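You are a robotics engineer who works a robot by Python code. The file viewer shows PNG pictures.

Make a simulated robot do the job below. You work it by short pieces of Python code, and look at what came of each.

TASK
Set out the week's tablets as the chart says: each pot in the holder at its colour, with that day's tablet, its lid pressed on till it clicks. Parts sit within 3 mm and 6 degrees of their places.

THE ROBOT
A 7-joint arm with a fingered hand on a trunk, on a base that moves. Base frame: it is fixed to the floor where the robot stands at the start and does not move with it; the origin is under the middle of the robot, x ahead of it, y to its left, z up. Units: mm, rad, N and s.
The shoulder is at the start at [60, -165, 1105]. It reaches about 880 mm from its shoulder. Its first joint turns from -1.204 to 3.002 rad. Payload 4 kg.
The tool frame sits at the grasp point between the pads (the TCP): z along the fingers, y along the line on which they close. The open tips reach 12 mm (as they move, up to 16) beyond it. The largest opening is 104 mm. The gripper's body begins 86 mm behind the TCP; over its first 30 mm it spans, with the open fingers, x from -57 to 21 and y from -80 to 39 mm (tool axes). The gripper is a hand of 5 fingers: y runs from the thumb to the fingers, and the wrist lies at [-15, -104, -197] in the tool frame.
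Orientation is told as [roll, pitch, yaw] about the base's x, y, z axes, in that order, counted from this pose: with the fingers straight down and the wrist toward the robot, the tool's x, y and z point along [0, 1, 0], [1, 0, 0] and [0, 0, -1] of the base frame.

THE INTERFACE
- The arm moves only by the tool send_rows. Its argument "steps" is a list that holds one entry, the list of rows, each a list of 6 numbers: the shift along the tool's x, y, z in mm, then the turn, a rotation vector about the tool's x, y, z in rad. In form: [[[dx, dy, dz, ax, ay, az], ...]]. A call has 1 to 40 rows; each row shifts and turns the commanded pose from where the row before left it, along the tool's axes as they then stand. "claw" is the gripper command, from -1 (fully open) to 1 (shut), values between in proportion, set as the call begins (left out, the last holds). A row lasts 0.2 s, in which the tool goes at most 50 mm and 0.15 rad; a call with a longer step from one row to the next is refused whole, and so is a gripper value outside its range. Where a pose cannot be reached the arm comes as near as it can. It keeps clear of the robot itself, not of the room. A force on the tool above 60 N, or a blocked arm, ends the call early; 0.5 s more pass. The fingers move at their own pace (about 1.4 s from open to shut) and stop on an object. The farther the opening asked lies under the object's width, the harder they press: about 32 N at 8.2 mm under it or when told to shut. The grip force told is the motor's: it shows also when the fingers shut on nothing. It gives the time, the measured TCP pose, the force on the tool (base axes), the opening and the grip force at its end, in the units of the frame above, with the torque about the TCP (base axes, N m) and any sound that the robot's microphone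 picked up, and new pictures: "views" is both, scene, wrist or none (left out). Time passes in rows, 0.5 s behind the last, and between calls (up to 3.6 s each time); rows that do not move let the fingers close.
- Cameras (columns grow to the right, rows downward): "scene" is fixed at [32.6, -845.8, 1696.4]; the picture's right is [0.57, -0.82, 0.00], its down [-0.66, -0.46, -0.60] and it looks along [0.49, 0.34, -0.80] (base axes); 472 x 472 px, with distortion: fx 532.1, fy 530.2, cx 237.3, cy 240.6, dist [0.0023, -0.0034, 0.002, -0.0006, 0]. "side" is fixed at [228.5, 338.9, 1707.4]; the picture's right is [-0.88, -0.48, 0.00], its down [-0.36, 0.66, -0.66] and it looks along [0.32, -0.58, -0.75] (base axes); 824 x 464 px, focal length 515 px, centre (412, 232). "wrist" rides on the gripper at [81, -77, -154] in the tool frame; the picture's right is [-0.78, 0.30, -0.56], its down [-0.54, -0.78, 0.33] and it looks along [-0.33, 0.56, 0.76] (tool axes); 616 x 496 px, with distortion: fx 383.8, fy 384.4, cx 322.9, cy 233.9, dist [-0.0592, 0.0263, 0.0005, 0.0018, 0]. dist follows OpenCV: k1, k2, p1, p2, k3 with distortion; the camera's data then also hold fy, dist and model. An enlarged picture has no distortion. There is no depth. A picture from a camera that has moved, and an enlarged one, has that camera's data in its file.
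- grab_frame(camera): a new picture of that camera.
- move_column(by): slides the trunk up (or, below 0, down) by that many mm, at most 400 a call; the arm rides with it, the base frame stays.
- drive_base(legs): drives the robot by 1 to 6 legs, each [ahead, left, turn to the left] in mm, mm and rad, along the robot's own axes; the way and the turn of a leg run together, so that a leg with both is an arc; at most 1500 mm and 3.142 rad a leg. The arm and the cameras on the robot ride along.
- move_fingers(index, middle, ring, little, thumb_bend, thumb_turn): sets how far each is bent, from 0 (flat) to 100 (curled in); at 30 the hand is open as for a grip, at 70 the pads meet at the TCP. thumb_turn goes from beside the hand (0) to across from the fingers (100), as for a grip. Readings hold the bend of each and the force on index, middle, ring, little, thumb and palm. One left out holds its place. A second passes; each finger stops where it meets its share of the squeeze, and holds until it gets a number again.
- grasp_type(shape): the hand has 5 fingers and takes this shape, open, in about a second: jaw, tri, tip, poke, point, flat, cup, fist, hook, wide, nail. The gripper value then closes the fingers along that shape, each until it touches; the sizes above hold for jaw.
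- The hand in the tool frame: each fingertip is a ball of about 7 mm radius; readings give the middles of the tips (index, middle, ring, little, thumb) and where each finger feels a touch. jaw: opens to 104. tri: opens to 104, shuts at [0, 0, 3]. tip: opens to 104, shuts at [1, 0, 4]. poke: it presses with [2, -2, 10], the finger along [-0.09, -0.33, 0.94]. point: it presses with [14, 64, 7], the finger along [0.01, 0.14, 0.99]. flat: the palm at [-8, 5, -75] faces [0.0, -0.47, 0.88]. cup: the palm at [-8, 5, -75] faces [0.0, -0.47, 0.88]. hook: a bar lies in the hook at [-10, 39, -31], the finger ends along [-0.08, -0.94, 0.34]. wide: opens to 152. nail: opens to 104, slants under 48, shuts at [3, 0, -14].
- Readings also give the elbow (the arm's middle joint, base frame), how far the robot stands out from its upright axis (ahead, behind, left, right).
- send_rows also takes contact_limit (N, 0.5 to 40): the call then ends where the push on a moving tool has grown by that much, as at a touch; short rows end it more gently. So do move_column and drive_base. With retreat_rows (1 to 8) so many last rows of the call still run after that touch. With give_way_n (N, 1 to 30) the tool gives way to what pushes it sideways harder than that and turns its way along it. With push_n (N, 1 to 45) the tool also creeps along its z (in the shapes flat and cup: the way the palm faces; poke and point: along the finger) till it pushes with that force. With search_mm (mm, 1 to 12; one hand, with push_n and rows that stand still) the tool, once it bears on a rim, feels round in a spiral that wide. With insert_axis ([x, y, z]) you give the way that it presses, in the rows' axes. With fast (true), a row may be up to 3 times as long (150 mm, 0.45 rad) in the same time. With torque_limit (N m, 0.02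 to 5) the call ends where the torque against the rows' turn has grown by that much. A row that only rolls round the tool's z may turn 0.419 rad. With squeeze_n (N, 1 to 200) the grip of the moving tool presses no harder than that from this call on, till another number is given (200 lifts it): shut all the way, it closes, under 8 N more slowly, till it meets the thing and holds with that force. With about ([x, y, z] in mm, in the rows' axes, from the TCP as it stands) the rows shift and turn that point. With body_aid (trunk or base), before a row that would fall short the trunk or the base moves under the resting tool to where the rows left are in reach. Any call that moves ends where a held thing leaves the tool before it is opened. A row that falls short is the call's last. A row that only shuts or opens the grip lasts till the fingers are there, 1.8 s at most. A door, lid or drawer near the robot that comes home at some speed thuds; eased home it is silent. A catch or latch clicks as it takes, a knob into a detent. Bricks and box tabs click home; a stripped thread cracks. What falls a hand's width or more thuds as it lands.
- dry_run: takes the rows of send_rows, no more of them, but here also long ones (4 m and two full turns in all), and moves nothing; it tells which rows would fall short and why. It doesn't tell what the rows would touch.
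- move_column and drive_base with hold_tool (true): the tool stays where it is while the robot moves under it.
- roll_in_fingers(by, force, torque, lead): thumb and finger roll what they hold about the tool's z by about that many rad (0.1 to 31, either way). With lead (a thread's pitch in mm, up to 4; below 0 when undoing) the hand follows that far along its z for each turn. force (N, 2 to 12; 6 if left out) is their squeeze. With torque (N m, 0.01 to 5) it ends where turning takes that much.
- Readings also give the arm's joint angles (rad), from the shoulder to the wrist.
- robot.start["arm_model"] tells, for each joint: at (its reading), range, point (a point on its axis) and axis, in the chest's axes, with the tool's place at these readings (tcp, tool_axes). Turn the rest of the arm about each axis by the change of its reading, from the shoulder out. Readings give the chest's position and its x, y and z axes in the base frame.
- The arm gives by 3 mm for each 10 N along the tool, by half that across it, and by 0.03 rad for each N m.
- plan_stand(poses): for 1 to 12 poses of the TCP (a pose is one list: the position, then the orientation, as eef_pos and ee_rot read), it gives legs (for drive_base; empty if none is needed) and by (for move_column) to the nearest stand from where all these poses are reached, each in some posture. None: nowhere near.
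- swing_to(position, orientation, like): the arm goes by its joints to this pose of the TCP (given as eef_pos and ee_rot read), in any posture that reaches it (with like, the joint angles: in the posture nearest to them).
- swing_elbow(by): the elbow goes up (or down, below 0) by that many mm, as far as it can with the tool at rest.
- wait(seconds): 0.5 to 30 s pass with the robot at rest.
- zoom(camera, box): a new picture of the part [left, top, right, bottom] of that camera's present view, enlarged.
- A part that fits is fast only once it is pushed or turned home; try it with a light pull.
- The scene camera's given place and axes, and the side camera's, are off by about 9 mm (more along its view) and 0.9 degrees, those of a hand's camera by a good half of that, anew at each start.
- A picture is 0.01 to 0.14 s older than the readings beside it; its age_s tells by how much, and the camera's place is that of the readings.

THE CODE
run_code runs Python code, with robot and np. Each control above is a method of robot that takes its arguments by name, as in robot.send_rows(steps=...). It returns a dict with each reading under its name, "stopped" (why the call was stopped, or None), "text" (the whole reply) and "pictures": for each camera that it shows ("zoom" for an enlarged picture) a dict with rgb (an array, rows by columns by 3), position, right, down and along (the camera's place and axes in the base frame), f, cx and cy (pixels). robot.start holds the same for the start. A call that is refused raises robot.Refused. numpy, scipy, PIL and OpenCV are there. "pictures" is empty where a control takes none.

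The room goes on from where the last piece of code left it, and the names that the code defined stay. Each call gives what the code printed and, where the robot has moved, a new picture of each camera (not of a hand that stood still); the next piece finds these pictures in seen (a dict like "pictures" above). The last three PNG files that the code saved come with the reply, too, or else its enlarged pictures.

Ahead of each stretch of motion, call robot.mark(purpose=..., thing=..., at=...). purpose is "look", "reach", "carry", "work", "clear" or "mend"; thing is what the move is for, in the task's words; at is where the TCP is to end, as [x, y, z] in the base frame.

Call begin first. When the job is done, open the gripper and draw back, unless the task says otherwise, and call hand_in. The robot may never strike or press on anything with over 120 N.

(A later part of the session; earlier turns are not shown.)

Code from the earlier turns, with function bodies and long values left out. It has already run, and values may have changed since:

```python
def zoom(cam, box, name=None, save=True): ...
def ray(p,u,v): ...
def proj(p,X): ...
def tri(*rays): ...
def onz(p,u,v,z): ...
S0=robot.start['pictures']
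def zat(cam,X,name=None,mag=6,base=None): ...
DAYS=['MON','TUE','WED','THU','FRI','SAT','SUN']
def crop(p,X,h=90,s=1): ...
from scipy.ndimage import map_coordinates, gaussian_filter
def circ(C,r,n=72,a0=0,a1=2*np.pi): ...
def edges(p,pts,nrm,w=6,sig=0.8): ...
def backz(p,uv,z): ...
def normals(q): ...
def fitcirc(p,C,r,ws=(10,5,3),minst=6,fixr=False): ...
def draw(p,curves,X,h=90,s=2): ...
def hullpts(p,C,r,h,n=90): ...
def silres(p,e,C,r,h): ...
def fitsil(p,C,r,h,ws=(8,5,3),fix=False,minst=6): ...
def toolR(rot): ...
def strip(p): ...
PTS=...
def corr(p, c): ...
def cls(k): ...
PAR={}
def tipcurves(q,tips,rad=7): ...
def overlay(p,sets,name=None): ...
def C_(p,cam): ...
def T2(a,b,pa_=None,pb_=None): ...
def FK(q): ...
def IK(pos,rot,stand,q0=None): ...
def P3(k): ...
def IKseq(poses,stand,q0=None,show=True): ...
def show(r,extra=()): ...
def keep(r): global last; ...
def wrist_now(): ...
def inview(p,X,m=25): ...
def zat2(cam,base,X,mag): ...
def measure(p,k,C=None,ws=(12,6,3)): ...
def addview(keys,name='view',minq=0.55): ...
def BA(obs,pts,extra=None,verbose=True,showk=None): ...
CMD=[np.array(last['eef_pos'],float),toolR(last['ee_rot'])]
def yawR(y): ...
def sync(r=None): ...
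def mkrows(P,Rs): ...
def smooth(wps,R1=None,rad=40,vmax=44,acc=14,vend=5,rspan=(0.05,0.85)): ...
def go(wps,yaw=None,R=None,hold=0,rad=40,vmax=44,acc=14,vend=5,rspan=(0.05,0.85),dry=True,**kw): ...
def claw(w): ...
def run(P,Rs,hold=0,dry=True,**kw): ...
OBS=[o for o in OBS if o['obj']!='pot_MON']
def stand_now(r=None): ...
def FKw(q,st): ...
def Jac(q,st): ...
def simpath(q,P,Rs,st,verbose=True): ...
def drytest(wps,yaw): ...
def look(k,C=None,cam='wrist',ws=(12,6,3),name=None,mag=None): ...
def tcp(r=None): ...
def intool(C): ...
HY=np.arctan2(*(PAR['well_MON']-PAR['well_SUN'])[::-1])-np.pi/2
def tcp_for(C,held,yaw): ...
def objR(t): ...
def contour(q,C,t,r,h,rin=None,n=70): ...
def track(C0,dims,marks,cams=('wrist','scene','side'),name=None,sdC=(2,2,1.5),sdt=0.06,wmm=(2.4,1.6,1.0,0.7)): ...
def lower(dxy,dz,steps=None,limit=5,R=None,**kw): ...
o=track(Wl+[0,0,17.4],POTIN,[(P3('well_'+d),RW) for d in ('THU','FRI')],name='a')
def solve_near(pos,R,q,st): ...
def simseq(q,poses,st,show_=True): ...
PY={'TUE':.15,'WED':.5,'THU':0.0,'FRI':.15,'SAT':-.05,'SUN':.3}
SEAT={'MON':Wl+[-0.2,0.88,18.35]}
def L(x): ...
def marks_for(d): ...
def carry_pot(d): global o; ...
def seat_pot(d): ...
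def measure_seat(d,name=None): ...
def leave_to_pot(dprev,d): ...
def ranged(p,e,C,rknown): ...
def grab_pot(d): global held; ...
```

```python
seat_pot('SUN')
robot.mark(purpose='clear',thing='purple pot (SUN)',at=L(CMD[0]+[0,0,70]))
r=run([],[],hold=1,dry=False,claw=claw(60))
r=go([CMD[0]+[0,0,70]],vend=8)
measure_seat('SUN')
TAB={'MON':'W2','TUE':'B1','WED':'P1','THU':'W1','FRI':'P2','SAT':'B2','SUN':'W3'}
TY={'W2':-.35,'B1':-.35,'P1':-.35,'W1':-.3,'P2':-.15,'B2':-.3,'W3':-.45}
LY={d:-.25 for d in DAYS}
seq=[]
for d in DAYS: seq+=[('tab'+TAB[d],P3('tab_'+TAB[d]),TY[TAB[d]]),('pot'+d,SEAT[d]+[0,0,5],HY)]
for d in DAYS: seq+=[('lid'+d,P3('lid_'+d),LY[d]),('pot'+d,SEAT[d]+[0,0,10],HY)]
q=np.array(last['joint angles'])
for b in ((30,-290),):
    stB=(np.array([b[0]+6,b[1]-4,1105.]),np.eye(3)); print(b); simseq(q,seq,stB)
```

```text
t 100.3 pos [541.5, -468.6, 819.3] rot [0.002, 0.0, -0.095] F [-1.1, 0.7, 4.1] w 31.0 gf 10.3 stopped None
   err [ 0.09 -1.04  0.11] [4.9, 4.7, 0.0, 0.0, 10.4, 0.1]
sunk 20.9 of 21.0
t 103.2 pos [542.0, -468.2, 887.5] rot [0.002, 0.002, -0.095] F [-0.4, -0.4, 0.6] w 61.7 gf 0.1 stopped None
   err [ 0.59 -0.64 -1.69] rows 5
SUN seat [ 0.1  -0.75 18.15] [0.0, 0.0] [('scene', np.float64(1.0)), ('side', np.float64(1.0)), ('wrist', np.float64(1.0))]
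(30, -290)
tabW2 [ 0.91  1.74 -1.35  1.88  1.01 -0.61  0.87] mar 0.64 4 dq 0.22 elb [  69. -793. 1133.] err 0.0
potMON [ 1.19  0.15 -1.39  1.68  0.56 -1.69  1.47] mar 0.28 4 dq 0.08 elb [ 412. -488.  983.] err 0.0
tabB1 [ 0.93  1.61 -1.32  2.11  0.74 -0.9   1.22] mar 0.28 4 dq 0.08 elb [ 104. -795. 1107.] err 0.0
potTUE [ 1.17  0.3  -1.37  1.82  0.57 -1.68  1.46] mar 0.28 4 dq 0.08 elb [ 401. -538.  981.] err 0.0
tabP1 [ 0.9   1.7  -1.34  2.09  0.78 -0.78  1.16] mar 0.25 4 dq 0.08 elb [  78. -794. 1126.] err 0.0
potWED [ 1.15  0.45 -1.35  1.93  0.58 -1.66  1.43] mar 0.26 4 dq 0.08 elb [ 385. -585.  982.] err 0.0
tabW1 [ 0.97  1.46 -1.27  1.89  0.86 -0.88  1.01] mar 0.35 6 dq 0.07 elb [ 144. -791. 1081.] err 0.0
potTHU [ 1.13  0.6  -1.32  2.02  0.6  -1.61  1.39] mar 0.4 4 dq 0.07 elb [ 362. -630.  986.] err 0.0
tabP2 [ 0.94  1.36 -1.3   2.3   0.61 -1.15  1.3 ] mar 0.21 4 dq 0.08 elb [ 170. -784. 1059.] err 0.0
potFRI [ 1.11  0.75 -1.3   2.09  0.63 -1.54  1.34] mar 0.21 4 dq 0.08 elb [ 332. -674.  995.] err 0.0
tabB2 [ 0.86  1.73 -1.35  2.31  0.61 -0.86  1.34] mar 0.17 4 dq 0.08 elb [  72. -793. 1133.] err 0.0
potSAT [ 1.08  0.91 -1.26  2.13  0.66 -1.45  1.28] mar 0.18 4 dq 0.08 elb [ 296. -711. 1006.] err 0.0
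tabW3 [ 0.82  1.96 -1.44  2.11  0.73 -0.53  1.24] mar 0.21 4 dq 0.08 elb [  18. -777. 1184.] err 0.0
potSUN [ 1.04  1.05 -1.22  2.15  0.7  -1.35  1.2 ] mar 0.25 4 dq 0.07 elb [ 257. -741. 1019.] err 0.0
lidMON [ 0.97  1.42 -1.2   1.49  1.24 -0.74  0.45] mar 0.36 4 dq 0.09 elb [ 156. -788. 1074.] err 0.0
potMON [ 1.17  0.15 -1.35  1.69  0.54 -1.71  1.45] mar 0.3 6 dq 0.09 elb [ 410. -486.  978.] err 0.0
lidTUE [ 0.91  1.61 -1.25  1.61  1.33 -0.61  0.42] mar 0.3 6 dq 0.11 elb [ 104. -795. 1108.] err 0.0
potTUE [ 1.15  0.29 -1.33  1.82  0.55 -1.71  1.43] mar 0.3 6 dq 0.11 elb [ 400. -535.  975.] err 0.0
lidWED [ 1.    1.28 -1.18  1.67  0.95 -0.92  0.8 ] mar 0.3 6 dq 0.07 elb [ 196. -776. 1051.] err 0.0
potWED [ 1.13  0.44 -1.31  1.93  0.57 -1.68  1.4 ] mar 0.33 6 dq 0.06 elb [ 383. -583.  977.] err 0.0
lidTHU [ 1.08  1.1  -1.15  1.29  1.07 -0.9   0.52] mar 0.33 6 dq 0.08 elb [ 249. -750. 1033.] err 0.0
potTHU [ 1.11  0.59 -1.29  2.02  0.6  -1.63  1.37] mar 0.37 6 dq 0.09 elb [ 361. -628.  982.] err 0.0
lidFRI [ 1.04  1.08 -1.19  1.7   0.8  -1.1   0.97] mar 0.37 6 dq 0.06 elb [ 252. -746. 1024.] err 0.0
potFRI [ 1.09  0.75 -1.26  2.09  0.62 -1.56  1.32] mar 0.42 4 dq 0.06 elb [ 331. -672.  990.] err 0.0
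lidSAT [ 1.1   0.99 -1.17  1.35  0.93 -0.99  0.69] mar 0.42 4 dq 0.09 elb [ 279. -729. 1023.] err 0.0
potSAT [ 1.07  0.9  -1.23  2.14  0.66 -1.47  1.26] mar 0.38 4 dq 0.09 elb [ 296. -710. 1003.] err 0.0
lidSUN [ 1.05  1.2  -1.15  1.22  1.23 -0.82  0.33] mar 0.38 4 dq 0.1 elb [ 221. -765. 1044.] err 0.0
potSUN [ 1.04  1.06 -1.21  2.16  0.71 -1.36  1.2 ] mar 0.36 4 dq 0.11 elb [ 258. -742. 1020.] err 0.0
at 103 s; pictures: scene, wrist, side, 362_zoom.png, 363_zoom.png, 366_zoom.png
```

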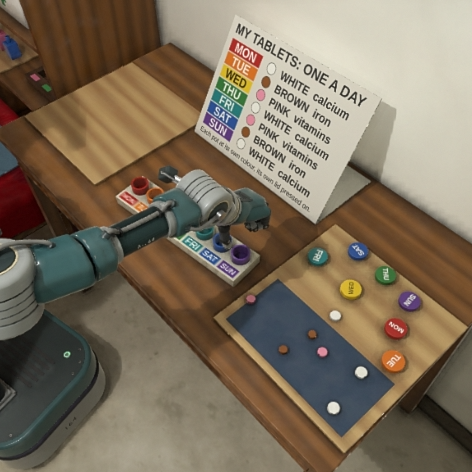

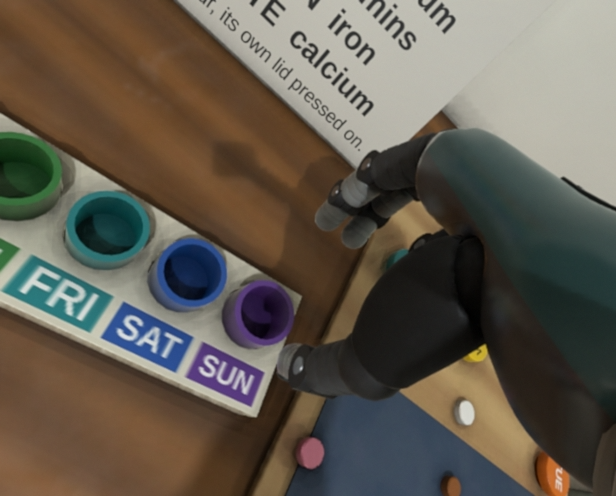

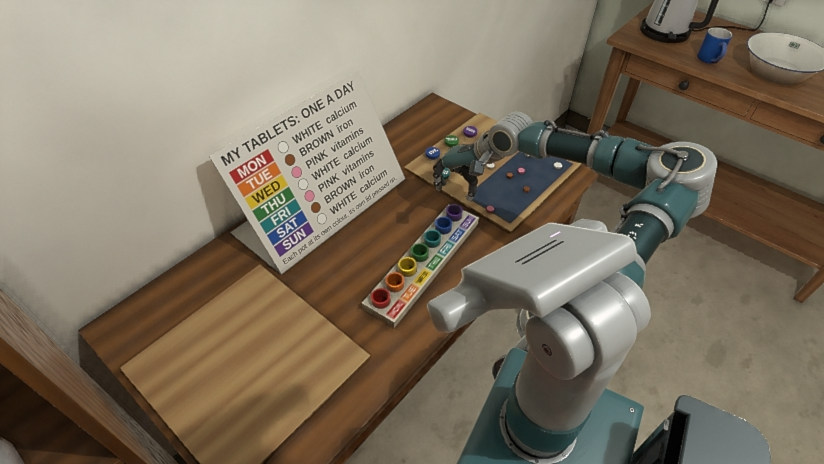

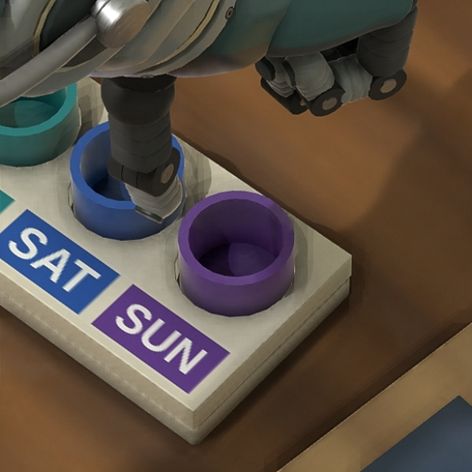

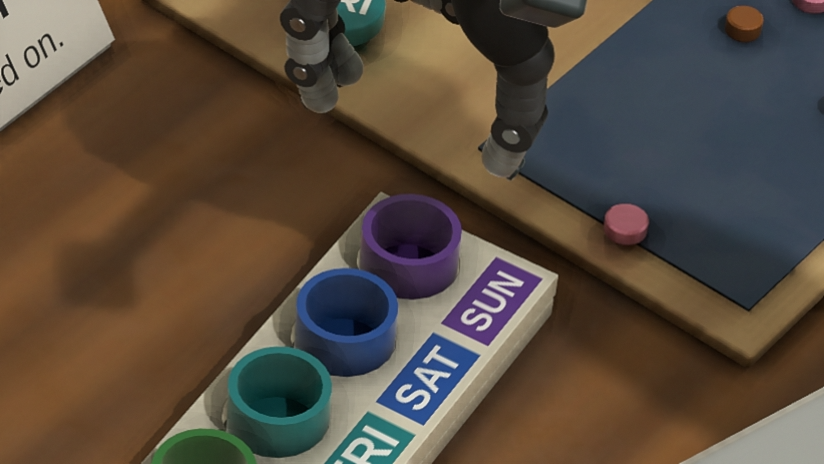

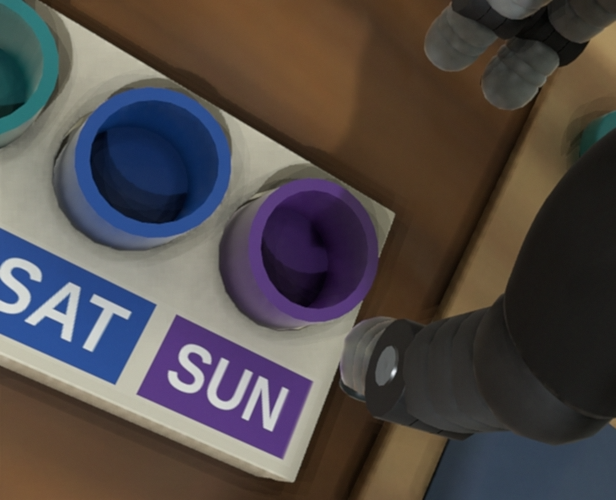

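```python
for d in DAYS: measure_seat(d)
X=P3('tab_W2')
robot.mark(purpose='reach',thing='white tablet for MON',at=L(X))
r=keep(robot.drive_base(legs=[[-105,-355,0]])); show(r,['robot x, y, heading']); 
r=keep(robot.grasp_type(shape='nail')); print(r['text']); sync()
```

```text
MON seat [-0.21  0.85 18.35] [0.0, 0.0] [('scene', np.float64(1.0)), ('side', np.float64(1.0))]
TUE seat [-0.65 -0.29 18.32] [0.0, 0.0] [('scene', np.float64(0.69)), ('side', np.float64(1.0))]
WED seat (one view) [ 0.87 -0.32 18.2 ] [('scene', np.float64(0.49)), ('side', np.float64(1.0))]
THU seat (one view) [ 0.42  0.24 18.2 ] [('scene', np.float64(0.0)), ('side', np.float64(1.0))]
FRI seat (one view) [-0.77 -0.73 18.2 ] [('scene', np.float64(0.54)), ('side', np.float64(1.0)), ('wrist', np.float64(1.0))]
SAT seat (one view) [-0.2  -0.85 18.2 ] [('scene', np.float64(0.57)), ('side', np.float64(1.0)), ('wrist', np.float64(1.0))]
SUN seat [ 0.1  -0.75 18.15] [0.0, 0.0] [('scene', np.float64(1.0)), ('side', np.float64(1.0)), ('wrist', np.float64(1.0))]
t 106.6 pos [437.5, -819.4, 886.2] rot [0.003, 0.002, -0.092] F [0.2, 0.3, -1.3] w 61.7 gf 0.0 stopped None
   robot x, y, heading [47.7, -255.5, 0.004]
clock: 107.5
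eef_pos: [437.4, -819.5, 886.5]
ee_rot: [0.001, 0.002, -0.092]
ft_force: [0.4, -0.3, 0.1]
wrist_torque: [-0.05, -0.04, -0.01]
gripper_width: 97.8
grip_force: 0.1
shape: nail
bend: [33.0, 92.0, 95.0, 96.0, 32.0, 98.0]
finger forces: [0.0, 0.0, 0.1, 0.1, 0.0, 0.0]
fingertips: [[-0.1, 54.1, 4.1], [-9.3, -2.9, -45.2], [-24.7, -7.6, -55.9], [-35.5, -8.5, -61.9], [-0.9, -60.0, 2.3]]
joint angles: [1.035, 1.911, -1.269, 1.719, 1.791, -0.698, -0.129]
elbow: [30.7, -742.4, 1158.6]
trunk travel left (down, up): [-598.0, 312.0]
robot x, y, heading: [47.6, -255.8, 0.004]
stands out: [454.0, 240.0, 240.0, 631.0]
chest position: [46.7, -258.0, 1103.4]
chest axes: [[1.0, 0.0024, -0.0006], [-0.0024, 1.0, 0.0045], [0.0006, -0.0045, 1.0]]
at 108 s; pictures: scene, wrist, side, 390_zoom.png, 391_zoom.png, 394_zoom.png
```

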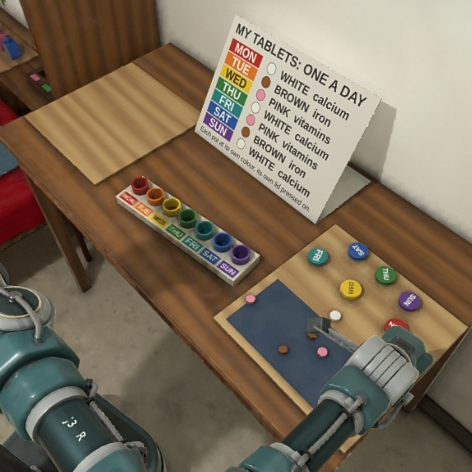

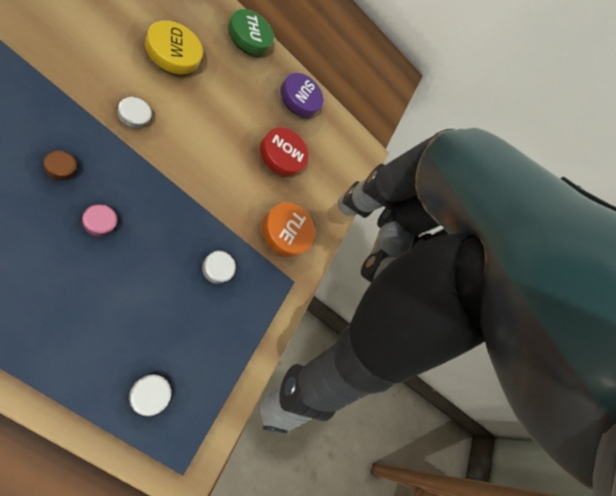

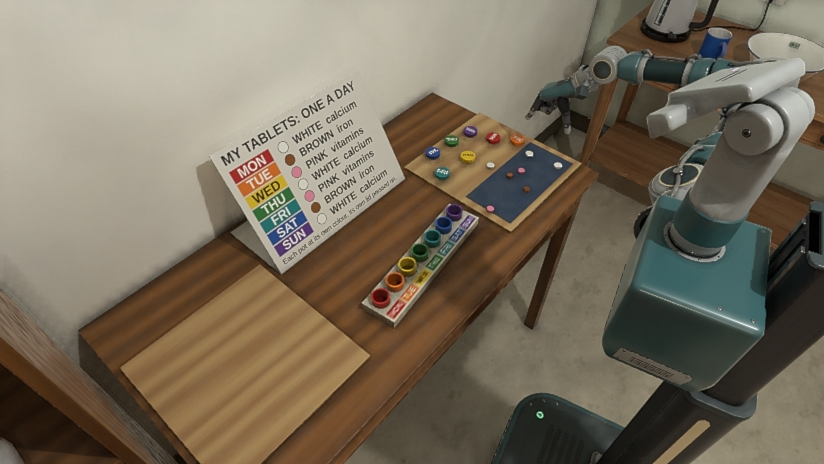

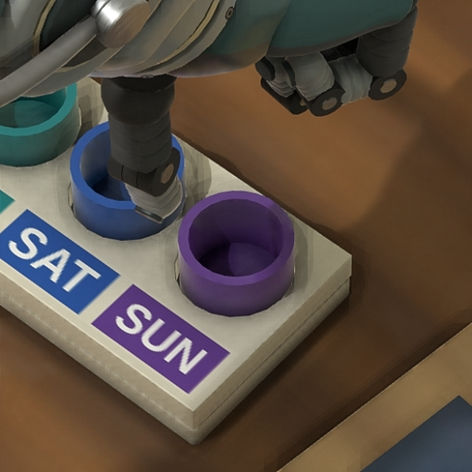

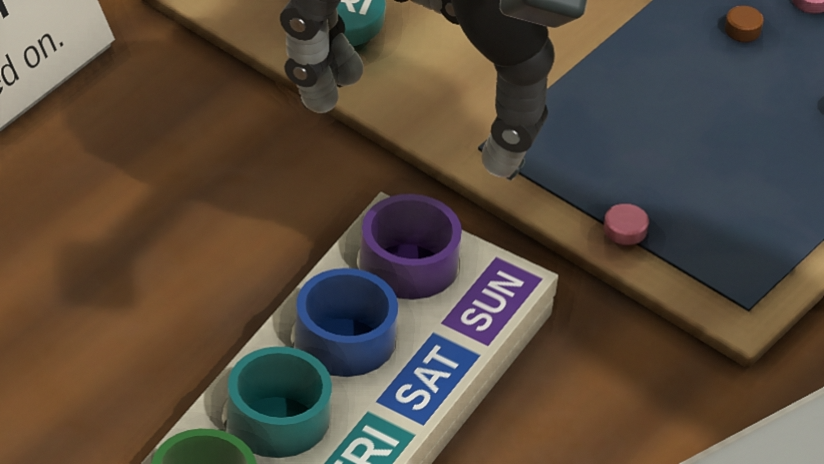

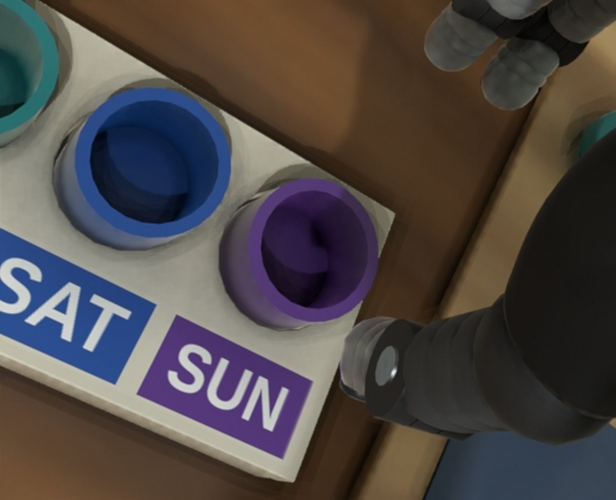

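```python
def coarse(p,C,r,h,rim,span=5.0,step=0.5):
    if p.get('_sm') is None: p['_sm']=gaussian_filter(p['rgb'].astype(float),(0.9,0.9,0))
    im=p['_sm']; q=proj(p,circ(C,r,60)) if rim else hullpts(p,C,r,h,60); N=normals(q)
    c0=proj(p,C)[0]; J=np.c_[proj(p,C+[1,0,0])[0]-c0,proj(p,C+[0,1,0])[0]-c0]
    g=np.arange(-span,span+.01,step); G=np.array([(a,b) for a in g for b in g]); Q=q[None]+(G@J.T)[:,None,:]
    def smp(Q): return np.stack([map_coordinates(im[...,c],[Q[...,1]-.5,Q[...,0]-.5],order=1,mode='nearest') for c in range(3)],-1)
    dlt=max(1.5,0.35*np.linalg.norm(J,axis=0).mean())
    s=np.sqrt(np.minimum(np.linalg.norm(smp(Q+N*dlt)-smp(Q-N*dlt),axis=2),40)).mean(1)
    return C+np.r_[G[s.argmax()],0]
def measure(p,k,C=None,ws=(5,3),span=5.0):
    c=cls(k); z,r,h=PAR['c_'+c]; C=np.array(P3(k) if C is None else C,float); ws=(5,3)
    if c in('well','pot'):
        r=PAR['rin'][0] if c=='pot' else r
        C=coarse(p,C,r,0,True,span=min(span,3.0))
        C,r,e,n=fitcirc(p,C,r,ws=ws,fixr=True); return C,e,n/72,'rim'
    C=coarse(p,C,r,h,False,span=span)
    C,r,h,e,n=fitsil(p,C,r,h,ws=(4,3),fix=True); return C,e,n/90,'sil'
addview(['tab_W1','tab_W2','tab_W3','tab_B1','tab_P1','lid_MON','lid_TUE','lid_WED','lid_THU','lid_SUN'])
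BA(OBS,PTS,showk=['well_MON','well_SUN','tab_W2','tab_W3','lid_TUE'])
for d in DAYS: measure_seat(d)
```

```text
tab_W1 [-0.22 -2.36] 0.96
tab_W2 [ 0.63 -0.97] 0.93
tab_W3 [ 0.76 -1.17] 0.94
tab_B1 [ 0.45 -1.7 ] 0.98
tab_P1 [ 0.6  -1.52] 0.93
lid_MON [-0.07 -1.22] 0.83
lid_TUE [ 0.46 -1.09] 0.98
lid_WED [-0.24 -1.48] 1.0
lid_THU [-0.33 -1.34] 0.91
lid_SUN [-0.17 -0.98] 1.0
cost 116.4
scene [-4.59 -2.19 -9.67] [0.09, -1.02, 0.37] [1.08 0.95 1.15]
side [ 5.11  0.13 -8.76] [0.15, 0.3, 0.02] [0.92 1.15 1.2 ]
wrist [-0.37  6.69  3.32] [-1.11, -0.04, -0.05] [0.45 0.46 1.06]
well_MON [569.02, -170.34] [0.67 0.63]
well_SUN [540.01, -469.01] [0.66 0.68]
lid_TUE [510.46, -827.54] [0.75 0.88]
tab_W2 [461.07, -790.16] [0.74 0.85]
tab_W3 [375.6, -781.13] [0.72 0.84]
c_well [804.1, 20.73, 0.0] [  0.91   0.02 316.23]
c_pot [818.76, 19.85, 29.2] [0.92 0.05 0.13]
c_lid [803.13, 20.3, 9.29] [0.94 0.06 0.15]
c_tabW [796.38, 10.35, 6.05] [0.94 0.07 0.23]
c_tabB [798.06, 7.85, 7.55] [0.94 0.09 0.32]
c_tabP [797.11, 8.89, 5.96] [0.94 0.1  0.35]
rin [16.33] [0.02]
v1 [ 0.32  0.28 -0.57] [-0.09, 0.12, -0.02] [0.4  0.45 0.33]
v0 [-0.05 -0.03  1.13] [0.09, 0.02, -0.0] [0.47 0.45 0.34]
v2 [ 0.24  0.04 -0.3 ] [-0.0, 0.02, 0.02] [0.39 0.38 0.34]
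v3 [-0.15 -0.38  0.84] [0.0, -0.01, -0.04] [0.39 0.37 0.35]
v4 [ 0.44  0.46 -0.36] [-0.08, 0.01, 0.03] [0.44 0.45 0.29]
v5 [-0.63 -0.06  0.  ] [0.01, -0.09, -0.03] [0.46 0.45 0.42]
v6 [ 0.07 -0.15 -0.89] [0.01, -0.05, 0.03] [0.48 0.5  0.42]
MON seat [-0.23  0.85 18.4 ] [0.0, 0.0] [('scene', np.float64(1.0)), ('side', np.float64(1.0))]
TUE seat [-0.66 -0.3  18.33] [0.0, 0.0] [('scene', np.float64(1.0)), ('side', np.float64(1.0))]
WED seat [ 0.86 -0.33 18.21] [0.0, 0.0] [('scene', np.float64(1.0)), ('side', np.float64(1.0))]
THU seat [ 0.44  0.23 18.25] [0.0, 0.0] [('scene', np.float64(1.0)), ('side', np.float64(1.0))]
FRI seat [-0.71 -0.8  18.15] [0.0, 0.0] [('scene', np.float64(1.0)), ('side', np.float64(1.0))]
SAT seat [-0.13 -0.92 18.15] [0.0, 0.0] [('scene', np.float64(1.0)), ('side', np.float64(1.0))]
SUN seat [ 0.13 -0.78 18.12] [0.0, 0.0] [('scene', np.float64(1.0)), ('side', np.float64(1.0))]
at 108 s; pictures: view.png
```

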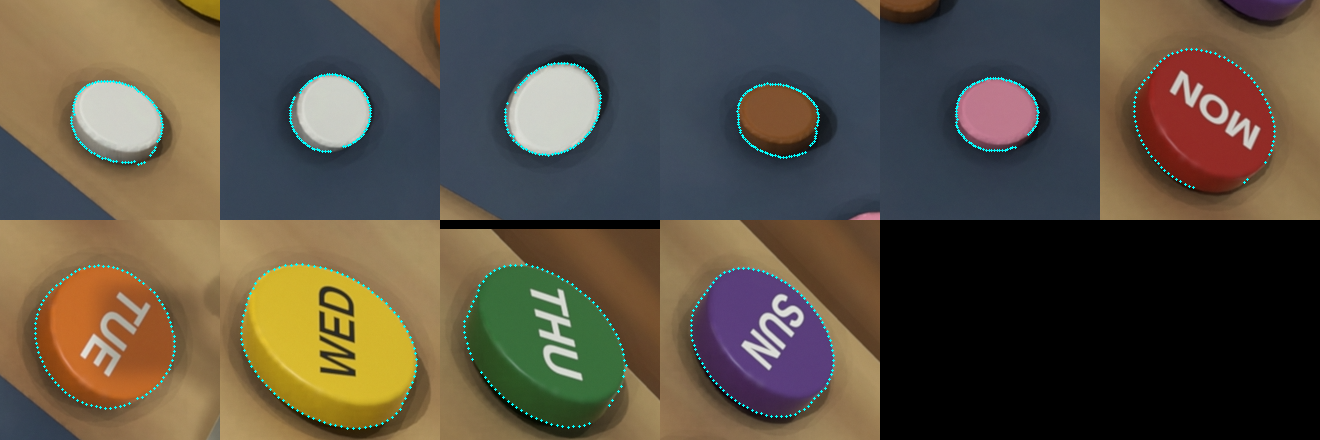

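```python
MAT=790.0
X=P3('tab_W2')
r=go([np.r_[X[:2],MAT+60],np.r_[X[:2],MAT+28]],yaw=TY['W2'],rad=20,vmax=25,acc=9,claw=claw(32)); print(r['fingertips'],r['bend'])
C,ql,im,_=look('tab_W2',name='a'); print(C-X,ql)
p_,R_=tcp(); tp=np.array(last['fingertips'])@R_.T+p_; print(tp[[0,4]])
q=C_(zat2('side',S0['side'],X+[0,0,15],6),'side'); draw(q,tipcurves(q,tp[[0,4]]),X+[0,0,15],h=130,s=3).save('b.png')
```

```text
t 109.3 pos [463.3, -789.8, 817.2] rot [0.004, 0.003, -0.348] F [0.3, 0.3, 0.3] w 35.5 gf 2.4 stopped None
   err [ 2.23  0.36 -0.8 ] rows 6
[[2.0, 23.7, -13.6], [-8.4, -3.3, -47.2], [-24.7, -7.6, -55.9], [-35.5, -8.5, -61.9], [0.3, -26.1, -15.5]] [69.0, 93.0, 95.0, 96.0, 45.0, 100.0]
[-1.08  0.57  0.  ] 0.9444444444444444
[[ 486.28 -796.07  830.74]
 [ 438.89 -780.69  832.78]]
at 109 s; pictures: scene, wrist, side, a.png, b.png
```

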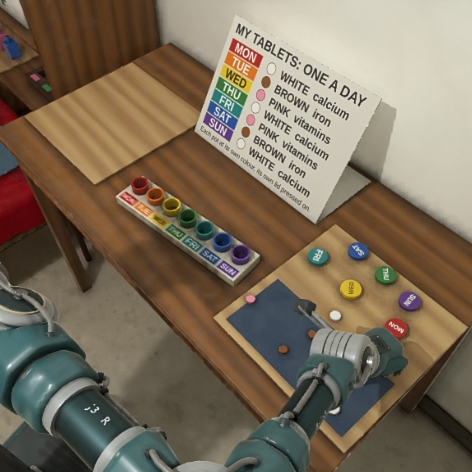

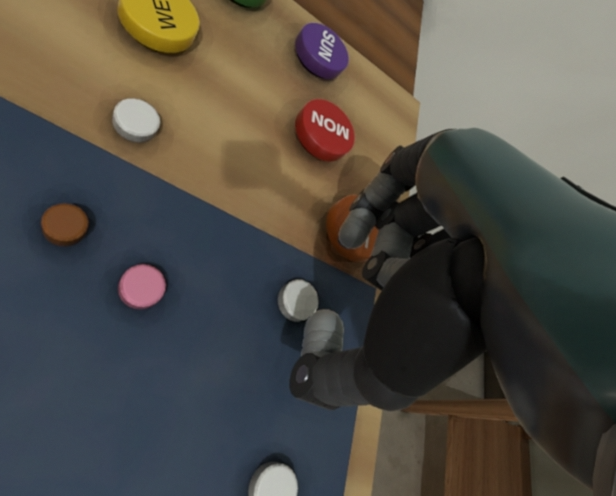

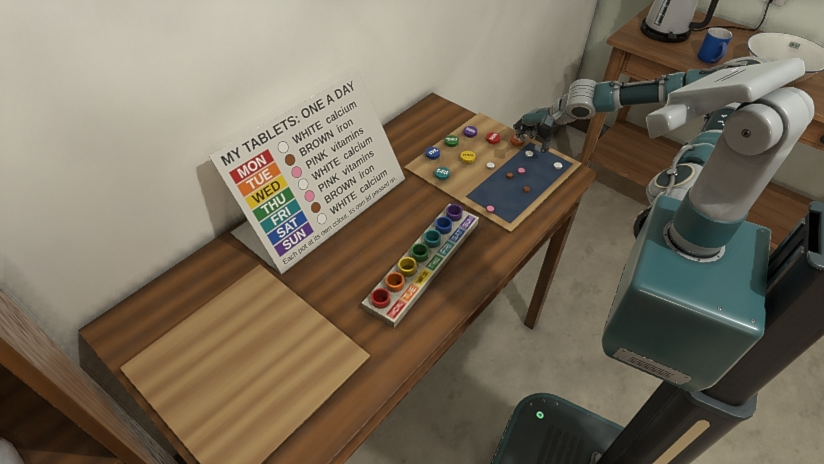

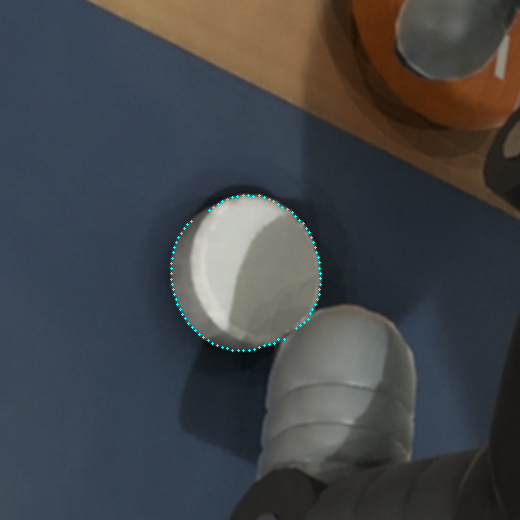

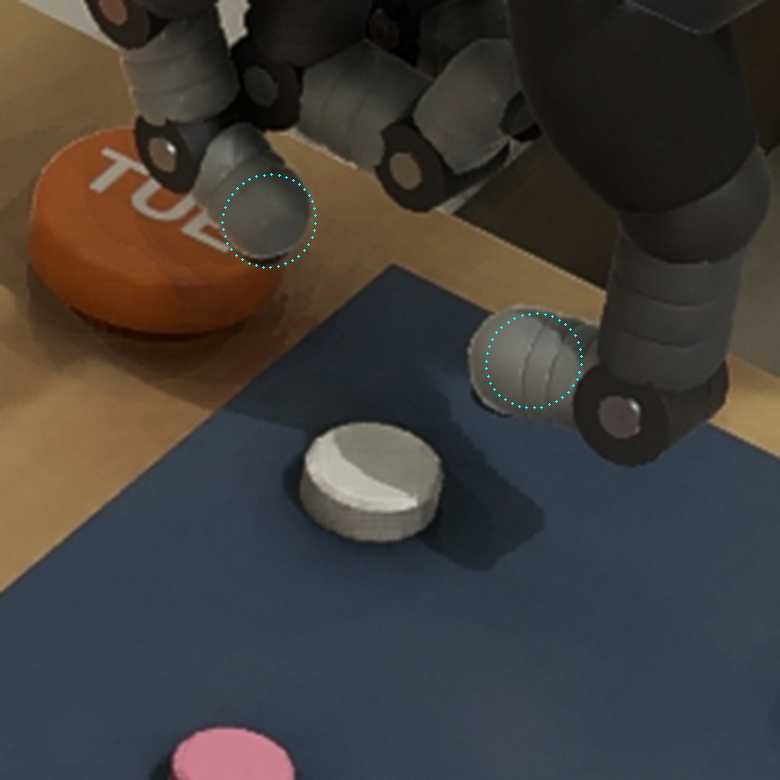

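```python
MID=np.array([1.5,-1.0,-14.5])
yaw=-0.12
p_,R_=tcp(); dxy=(C-p_)[:2]-(yawR(yaw)@MID)[:2]
T=np.r_[CMD[0][:2]+dxy,MAT+4-6.5]
r=go([T+[0,0,16],T],yaw=yaw,rad=8,acc=7,vend=4,rspan=(0,0.6)); print(r['fingertips'])
r=run([],[],hold=3,dry=False,push_n=3); print(r['text'])
C,ql,im,_=look('tab_W2',name='a'); print(intool(C),ql)
q=C_(zat2('side',S0['side'],X+[0,0,10],6),'side'); draw(q,[],X+[0,0,10],h=130,s=3).save('b.png')
```

```text
t 110.6 pos [459.1, -791.7, 786.4] rot [-0.002, 0.0, -0.123] F [-0.2, 0.2, -0.2] w 32.4 gf 0.1 stopped None
   err [ 0.53 -0.14 -1.1 ] rows 5
[[3.0, 22.6, -14.2], [-8.4, -3.3, -47.2], [-25.1, -6.7, -54.9], [-36.5, -8.6, -60.4], [2.1, -24.8, -13.9]]
clock: 111.5
eef_pos: [459.6, -792.8, 783.4]
ee_rot: [-0.004, 0.0, -0.125]
ft_force: [-0.3, -0.7, -0.6]
mean force: [0.1, 0.08, 0.03]
wrist_torque: [-0.02, 0.0, 0.0]
gripper_width: 32.4
grip_force: 0.0
shape: nail
bend: [70.0, 93.0, 95.0, 96.0, 50.0, 100.0]
finger forces: [0.0, 0.1, 0.0, 0.0, 0.0, 0.0]
fingertips: [[3.0, 22.6, -14.2], [-8.4, -3.3, -47.2], [-25.1, -6.7, -54.9], [-36.5, -8.6, -60.4], [2.1, -24.8, -13.9]]
joint angles: [0.843, 1.772, -1.351, 1.719, 1.524, -0.417, 0.161]
elbow: [73.5, -753.2, 1140.4]
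joints allow a turn about the tool's z of: [0.0, 0.0]
trunk travel left (down, up): [-598.0, 312.0]
robot x, y, heading: [47.6, -255.7, 0.004]
stands out: [477.0, 240.0, 240.0, 605.0]
chest position: [47.1, -258.0, 1103.4]
chest axes: [[1.0, 0.0024, -0.0009], [-0.0024, 1.0, 0.0045], [0.0009, -0.0045, 1.0]]
[  3.86   0.35 -13.  ] 0.9777777777777777
at 112 s; pictures: scene, wrist, side, a.png, b.png
```

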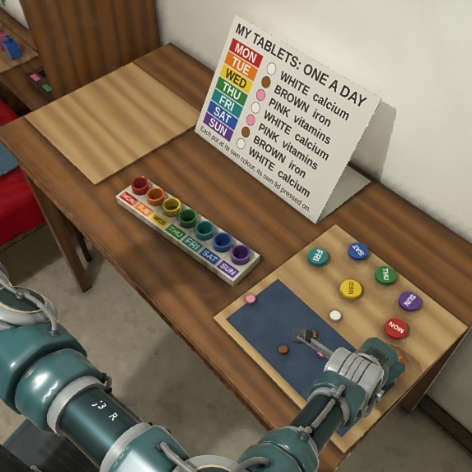

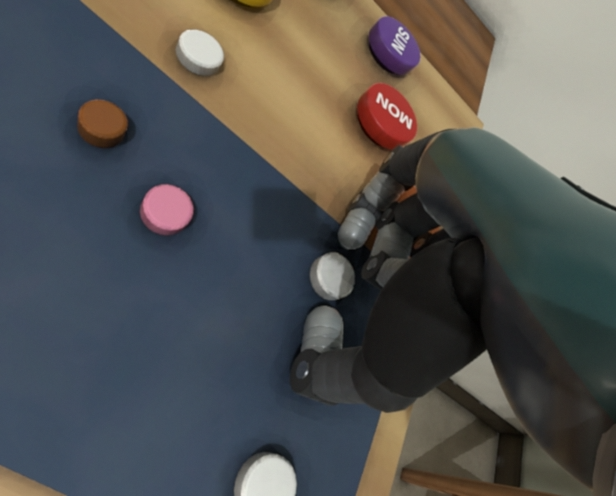

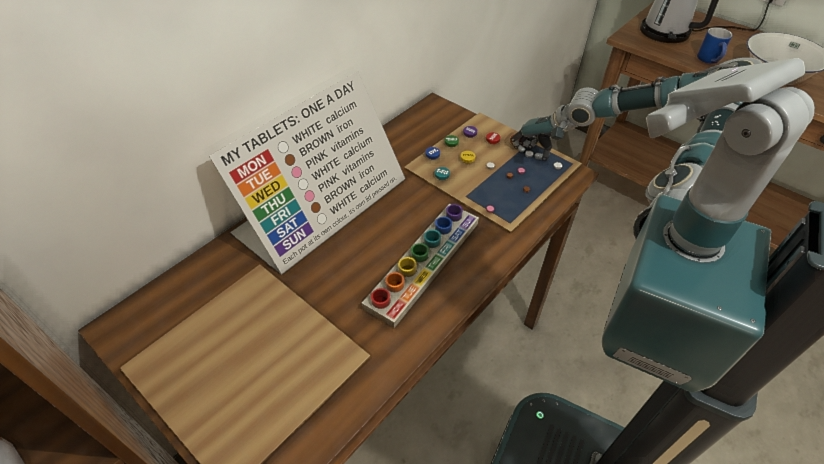

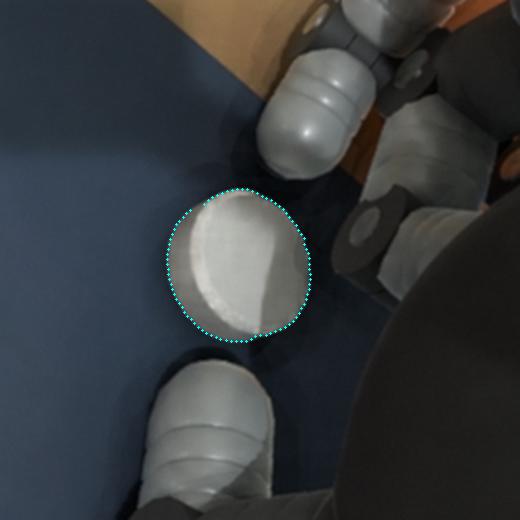

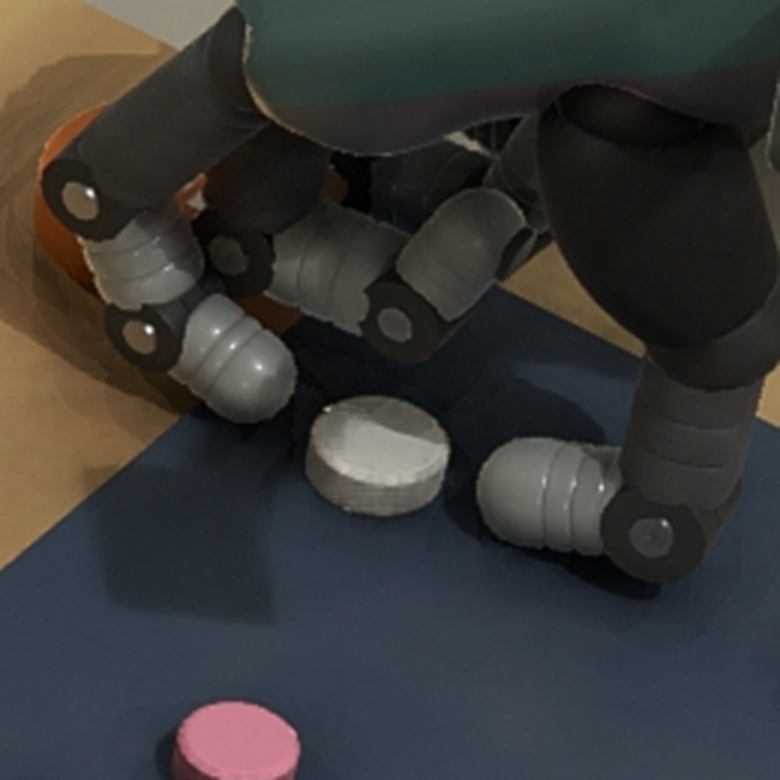

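```python
r=keep(robot.send_rows(steps=[[[1.0,0.8,0,0,0,0]]+[[0]*6]*3],push_n=3)); print(r['text']); sync()
C,ql,im,_=look('tab_W2',name='a'); print(intool(C),ql)
```

```text
clock: 112.8
eef_pos: [461.2, -791.8, 783.0]
ee_rot: [-0.002, -0.005, -0.125]
ft_force: [-0.5, -0.6, 4.6]
mean force: [0.01, -0.81, 3.23]
wrist_torque: [0.03, -0.05, -0.01]
gripper_width: 31.5
grip_force: 0.0
shape: nail
bend: [70.0, 93.0, 95.0, 96.0, 50.0, 100.0]
finger forces: [4.3, 0.0, 0.0, 0.1, 0.5, 0.0]
fingertips: [[2.0, 21.3, -14.0], [-8.4, -3.3, -47.2], [-25.1, -6.7, -54.9], [-36.5, -8.6, -60.4], [2.0, -24.6, -15.3]]
touch: [[5.1, 19.3, -7.6], -, -, -, [1.7, -23.6, -6.9]]
joint angles: [0.841, 1.766, -1.351, 1.716, 1.515, -0.412, 0.169]
elbow: [75.2, -755.8, 1137.6]
joints allow a turn about the tool's z of: [0.0, 0.0]
trunk travel left (down, up): [-598.0, 312.0]
robot x, y, heading: [47.6, -255.8, 0.004]
stands out: [478.0, 240.0, 240.0, 604.0]
chest position: [46.7, -257.6, 1103.5]
chest axes: [[1.0, 0.0024, -0.0005], [-0.0024, 1.0, 0.0041], [0.0005, -0.0041, 1.0]]
[  3.17  -2.08 -13.4 ] 0.9777777777777777
at 113 s; pictures: scene, wrist, side, a.png
```

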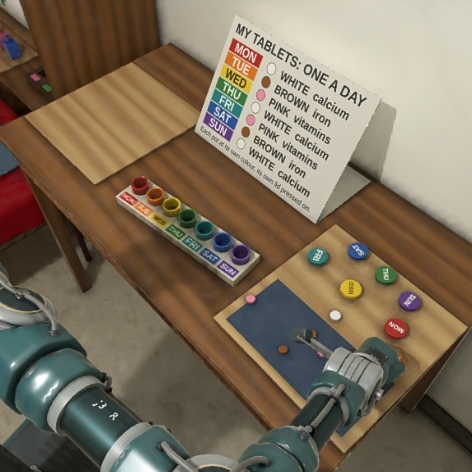

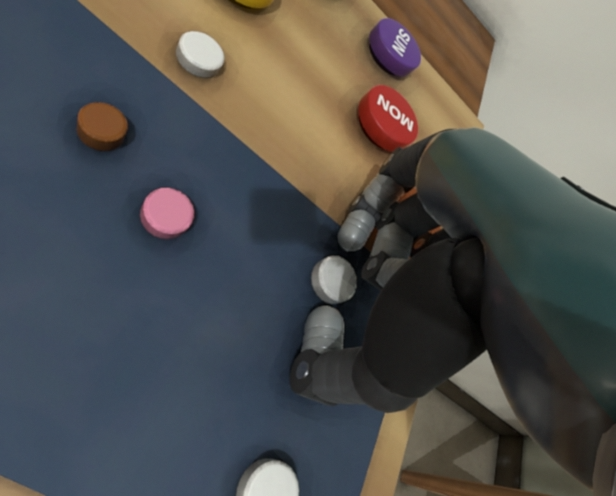

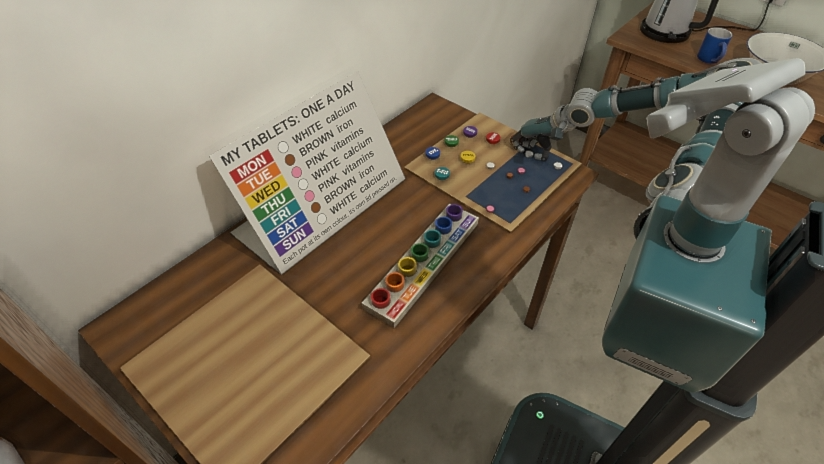

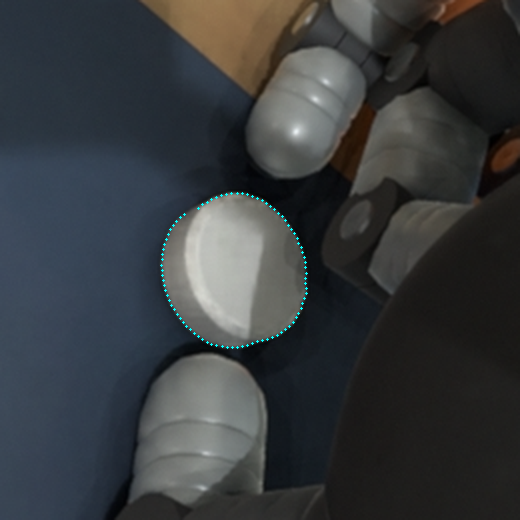

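```python
r=keep(robot.send_rows(steps=[[[0]*6]],claw=1,squeeze_n=5,push_n=3)); print(r['text']); sync()
C,ql,im,_=look('tab_W2',name='a'); print(intool(C),ql)
q=C_(zat2('side',S0['side'],X+[0,0,10],6),'side'); draw(q,[],X+[0,0,10],h=130,s=3).save('b.png')
```

```text
clock: 113.5
eef_pos: [461.2, -791.4, 783.0]
ee_rot: [0.0, -0.003, -0.125]
ft_force: [0.1, 0.5, 3.4]
wrist_torque: [0.01, -0.05, -0.02]
gripper_width: 21.1
grip_force: 0.4
shape: nail
bend: [73.0, 93.0, 95.0, 96.0, 50.0, 100.0]
finger forces: [2.9, 0.0, 0.1, 0.1, 1.8, 0.0]
fingertips: [[2.9, 15.4, -14.2], [-9.0, -3.8, -47.4], [-25.1, -6.7, -54.9], [-36.5, -8.6, -60.4], [2.2, -19.2, -15.6]]
touch: [[6.0, 11.0, -9.3], -, -, -, [1.9, -16.9, -8.9]]
joint angles: [0.841, 1.766, -1.351, 1.717, 1.517, -0.414, 0.168]
elbow: [75.2, -755.8, 1137.6]
joints allow a turn about the tool's z of: [0.0, 0.0]
trunk travel left (down, up): [-598.0, 312.0]
robot x, y, heading: [47.6, -255.7, 0.004]
stands out: [473.0, 240.0, 240.0, 604.0]
chest position: [46.8, -257.5, 1103.4]
chest axes: [[1.0, 0.0026, -0.0006], [-0.0026, 1.0, 0.004], [0.0006, -0.004, 1.0]]
[  2.79  -1.99 -13.39] 0.7333333333333333
at 114 s; pictures: scene, wrist, side, a.png, b.png
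```

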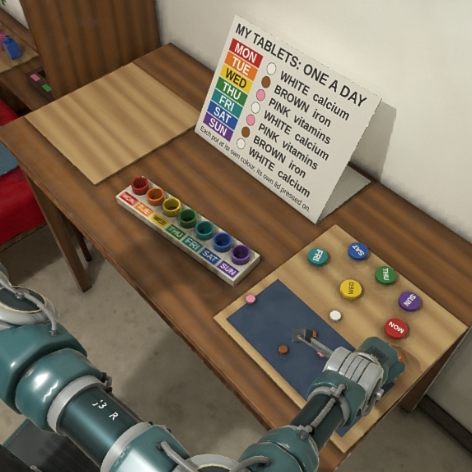

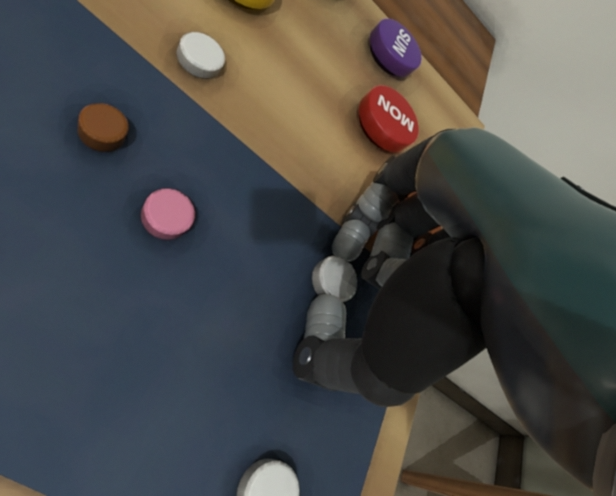

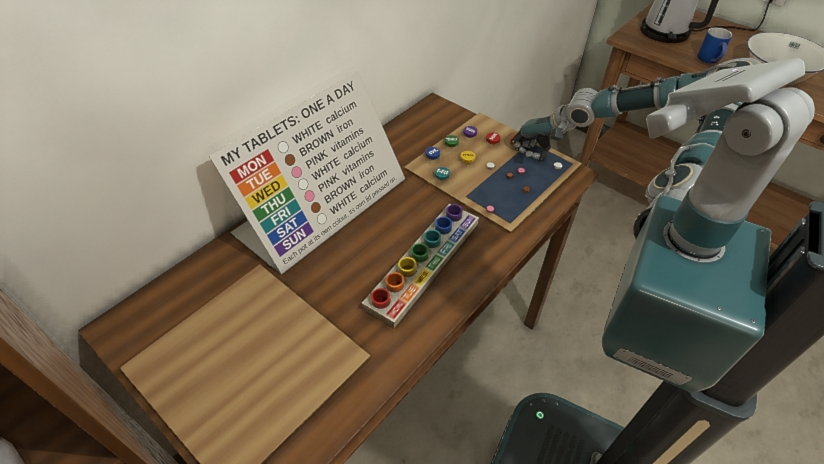

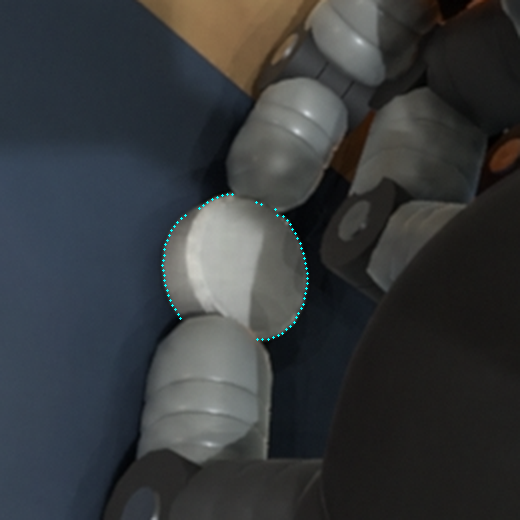

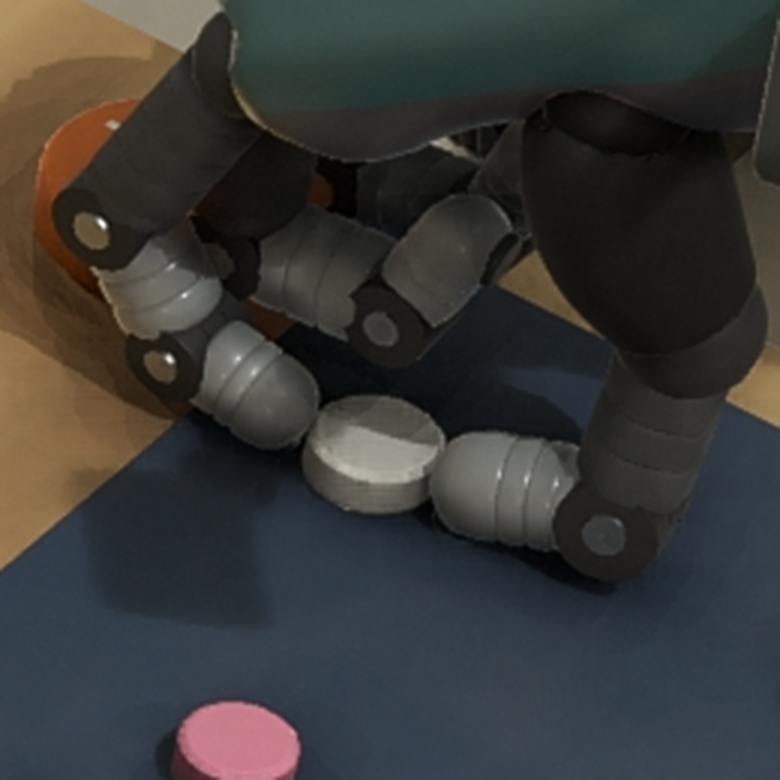

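```python
Tp=SEAT['MON']
robot.mark(purpose='carry',thing='white tablet for MON',at=L(Tp-[0,0,5]))
p0=CMD[0].copy(); P=[p0+[0,0,z] for z in (0,6,14,22)]
r=run(P,[CMD[1]]*4); show(r,['finger forces','touch','fingertips'])
p_,R_=tcp(); Xh=p_+R_@np.array([2.8,-2,-13.4])
C,ql,im,_=look('tab_W2',Xh,name='a'); print(intool(C),ql)
q=C_(zat2('side',S0['side'],Xh,6),'side'); draw(q,[],Xh,h=130,s=3).save('b.png')
```

```text
t 115.0 pos [459.8, -791.9, 805.0] rot [-0.003, 0.0, -0.122] F [-0.4, -0.6, 0.5] w 16.8 gf 2.9 stopped None
   finger forces [3.0, 0.1, 0.0, 0.0, 3.0, 0.0]
   touch [[1.9, 9.4, -13.7], None, None, None, [2.5, -12.3, -14.0]]
   fingertips [[3.3, 13.7, -14.0], [-9.4, -2.8, -54.9], [-24.7, -6.0, -61.4], [-36.2, -7.0, -68.0], [2.9, -18.5, -15.7]]
[  1.86  -1.12 -13.4 ] 0.6888888888888889
at 115 s; pictures: scene, wrist, side, a.png, b.png
```

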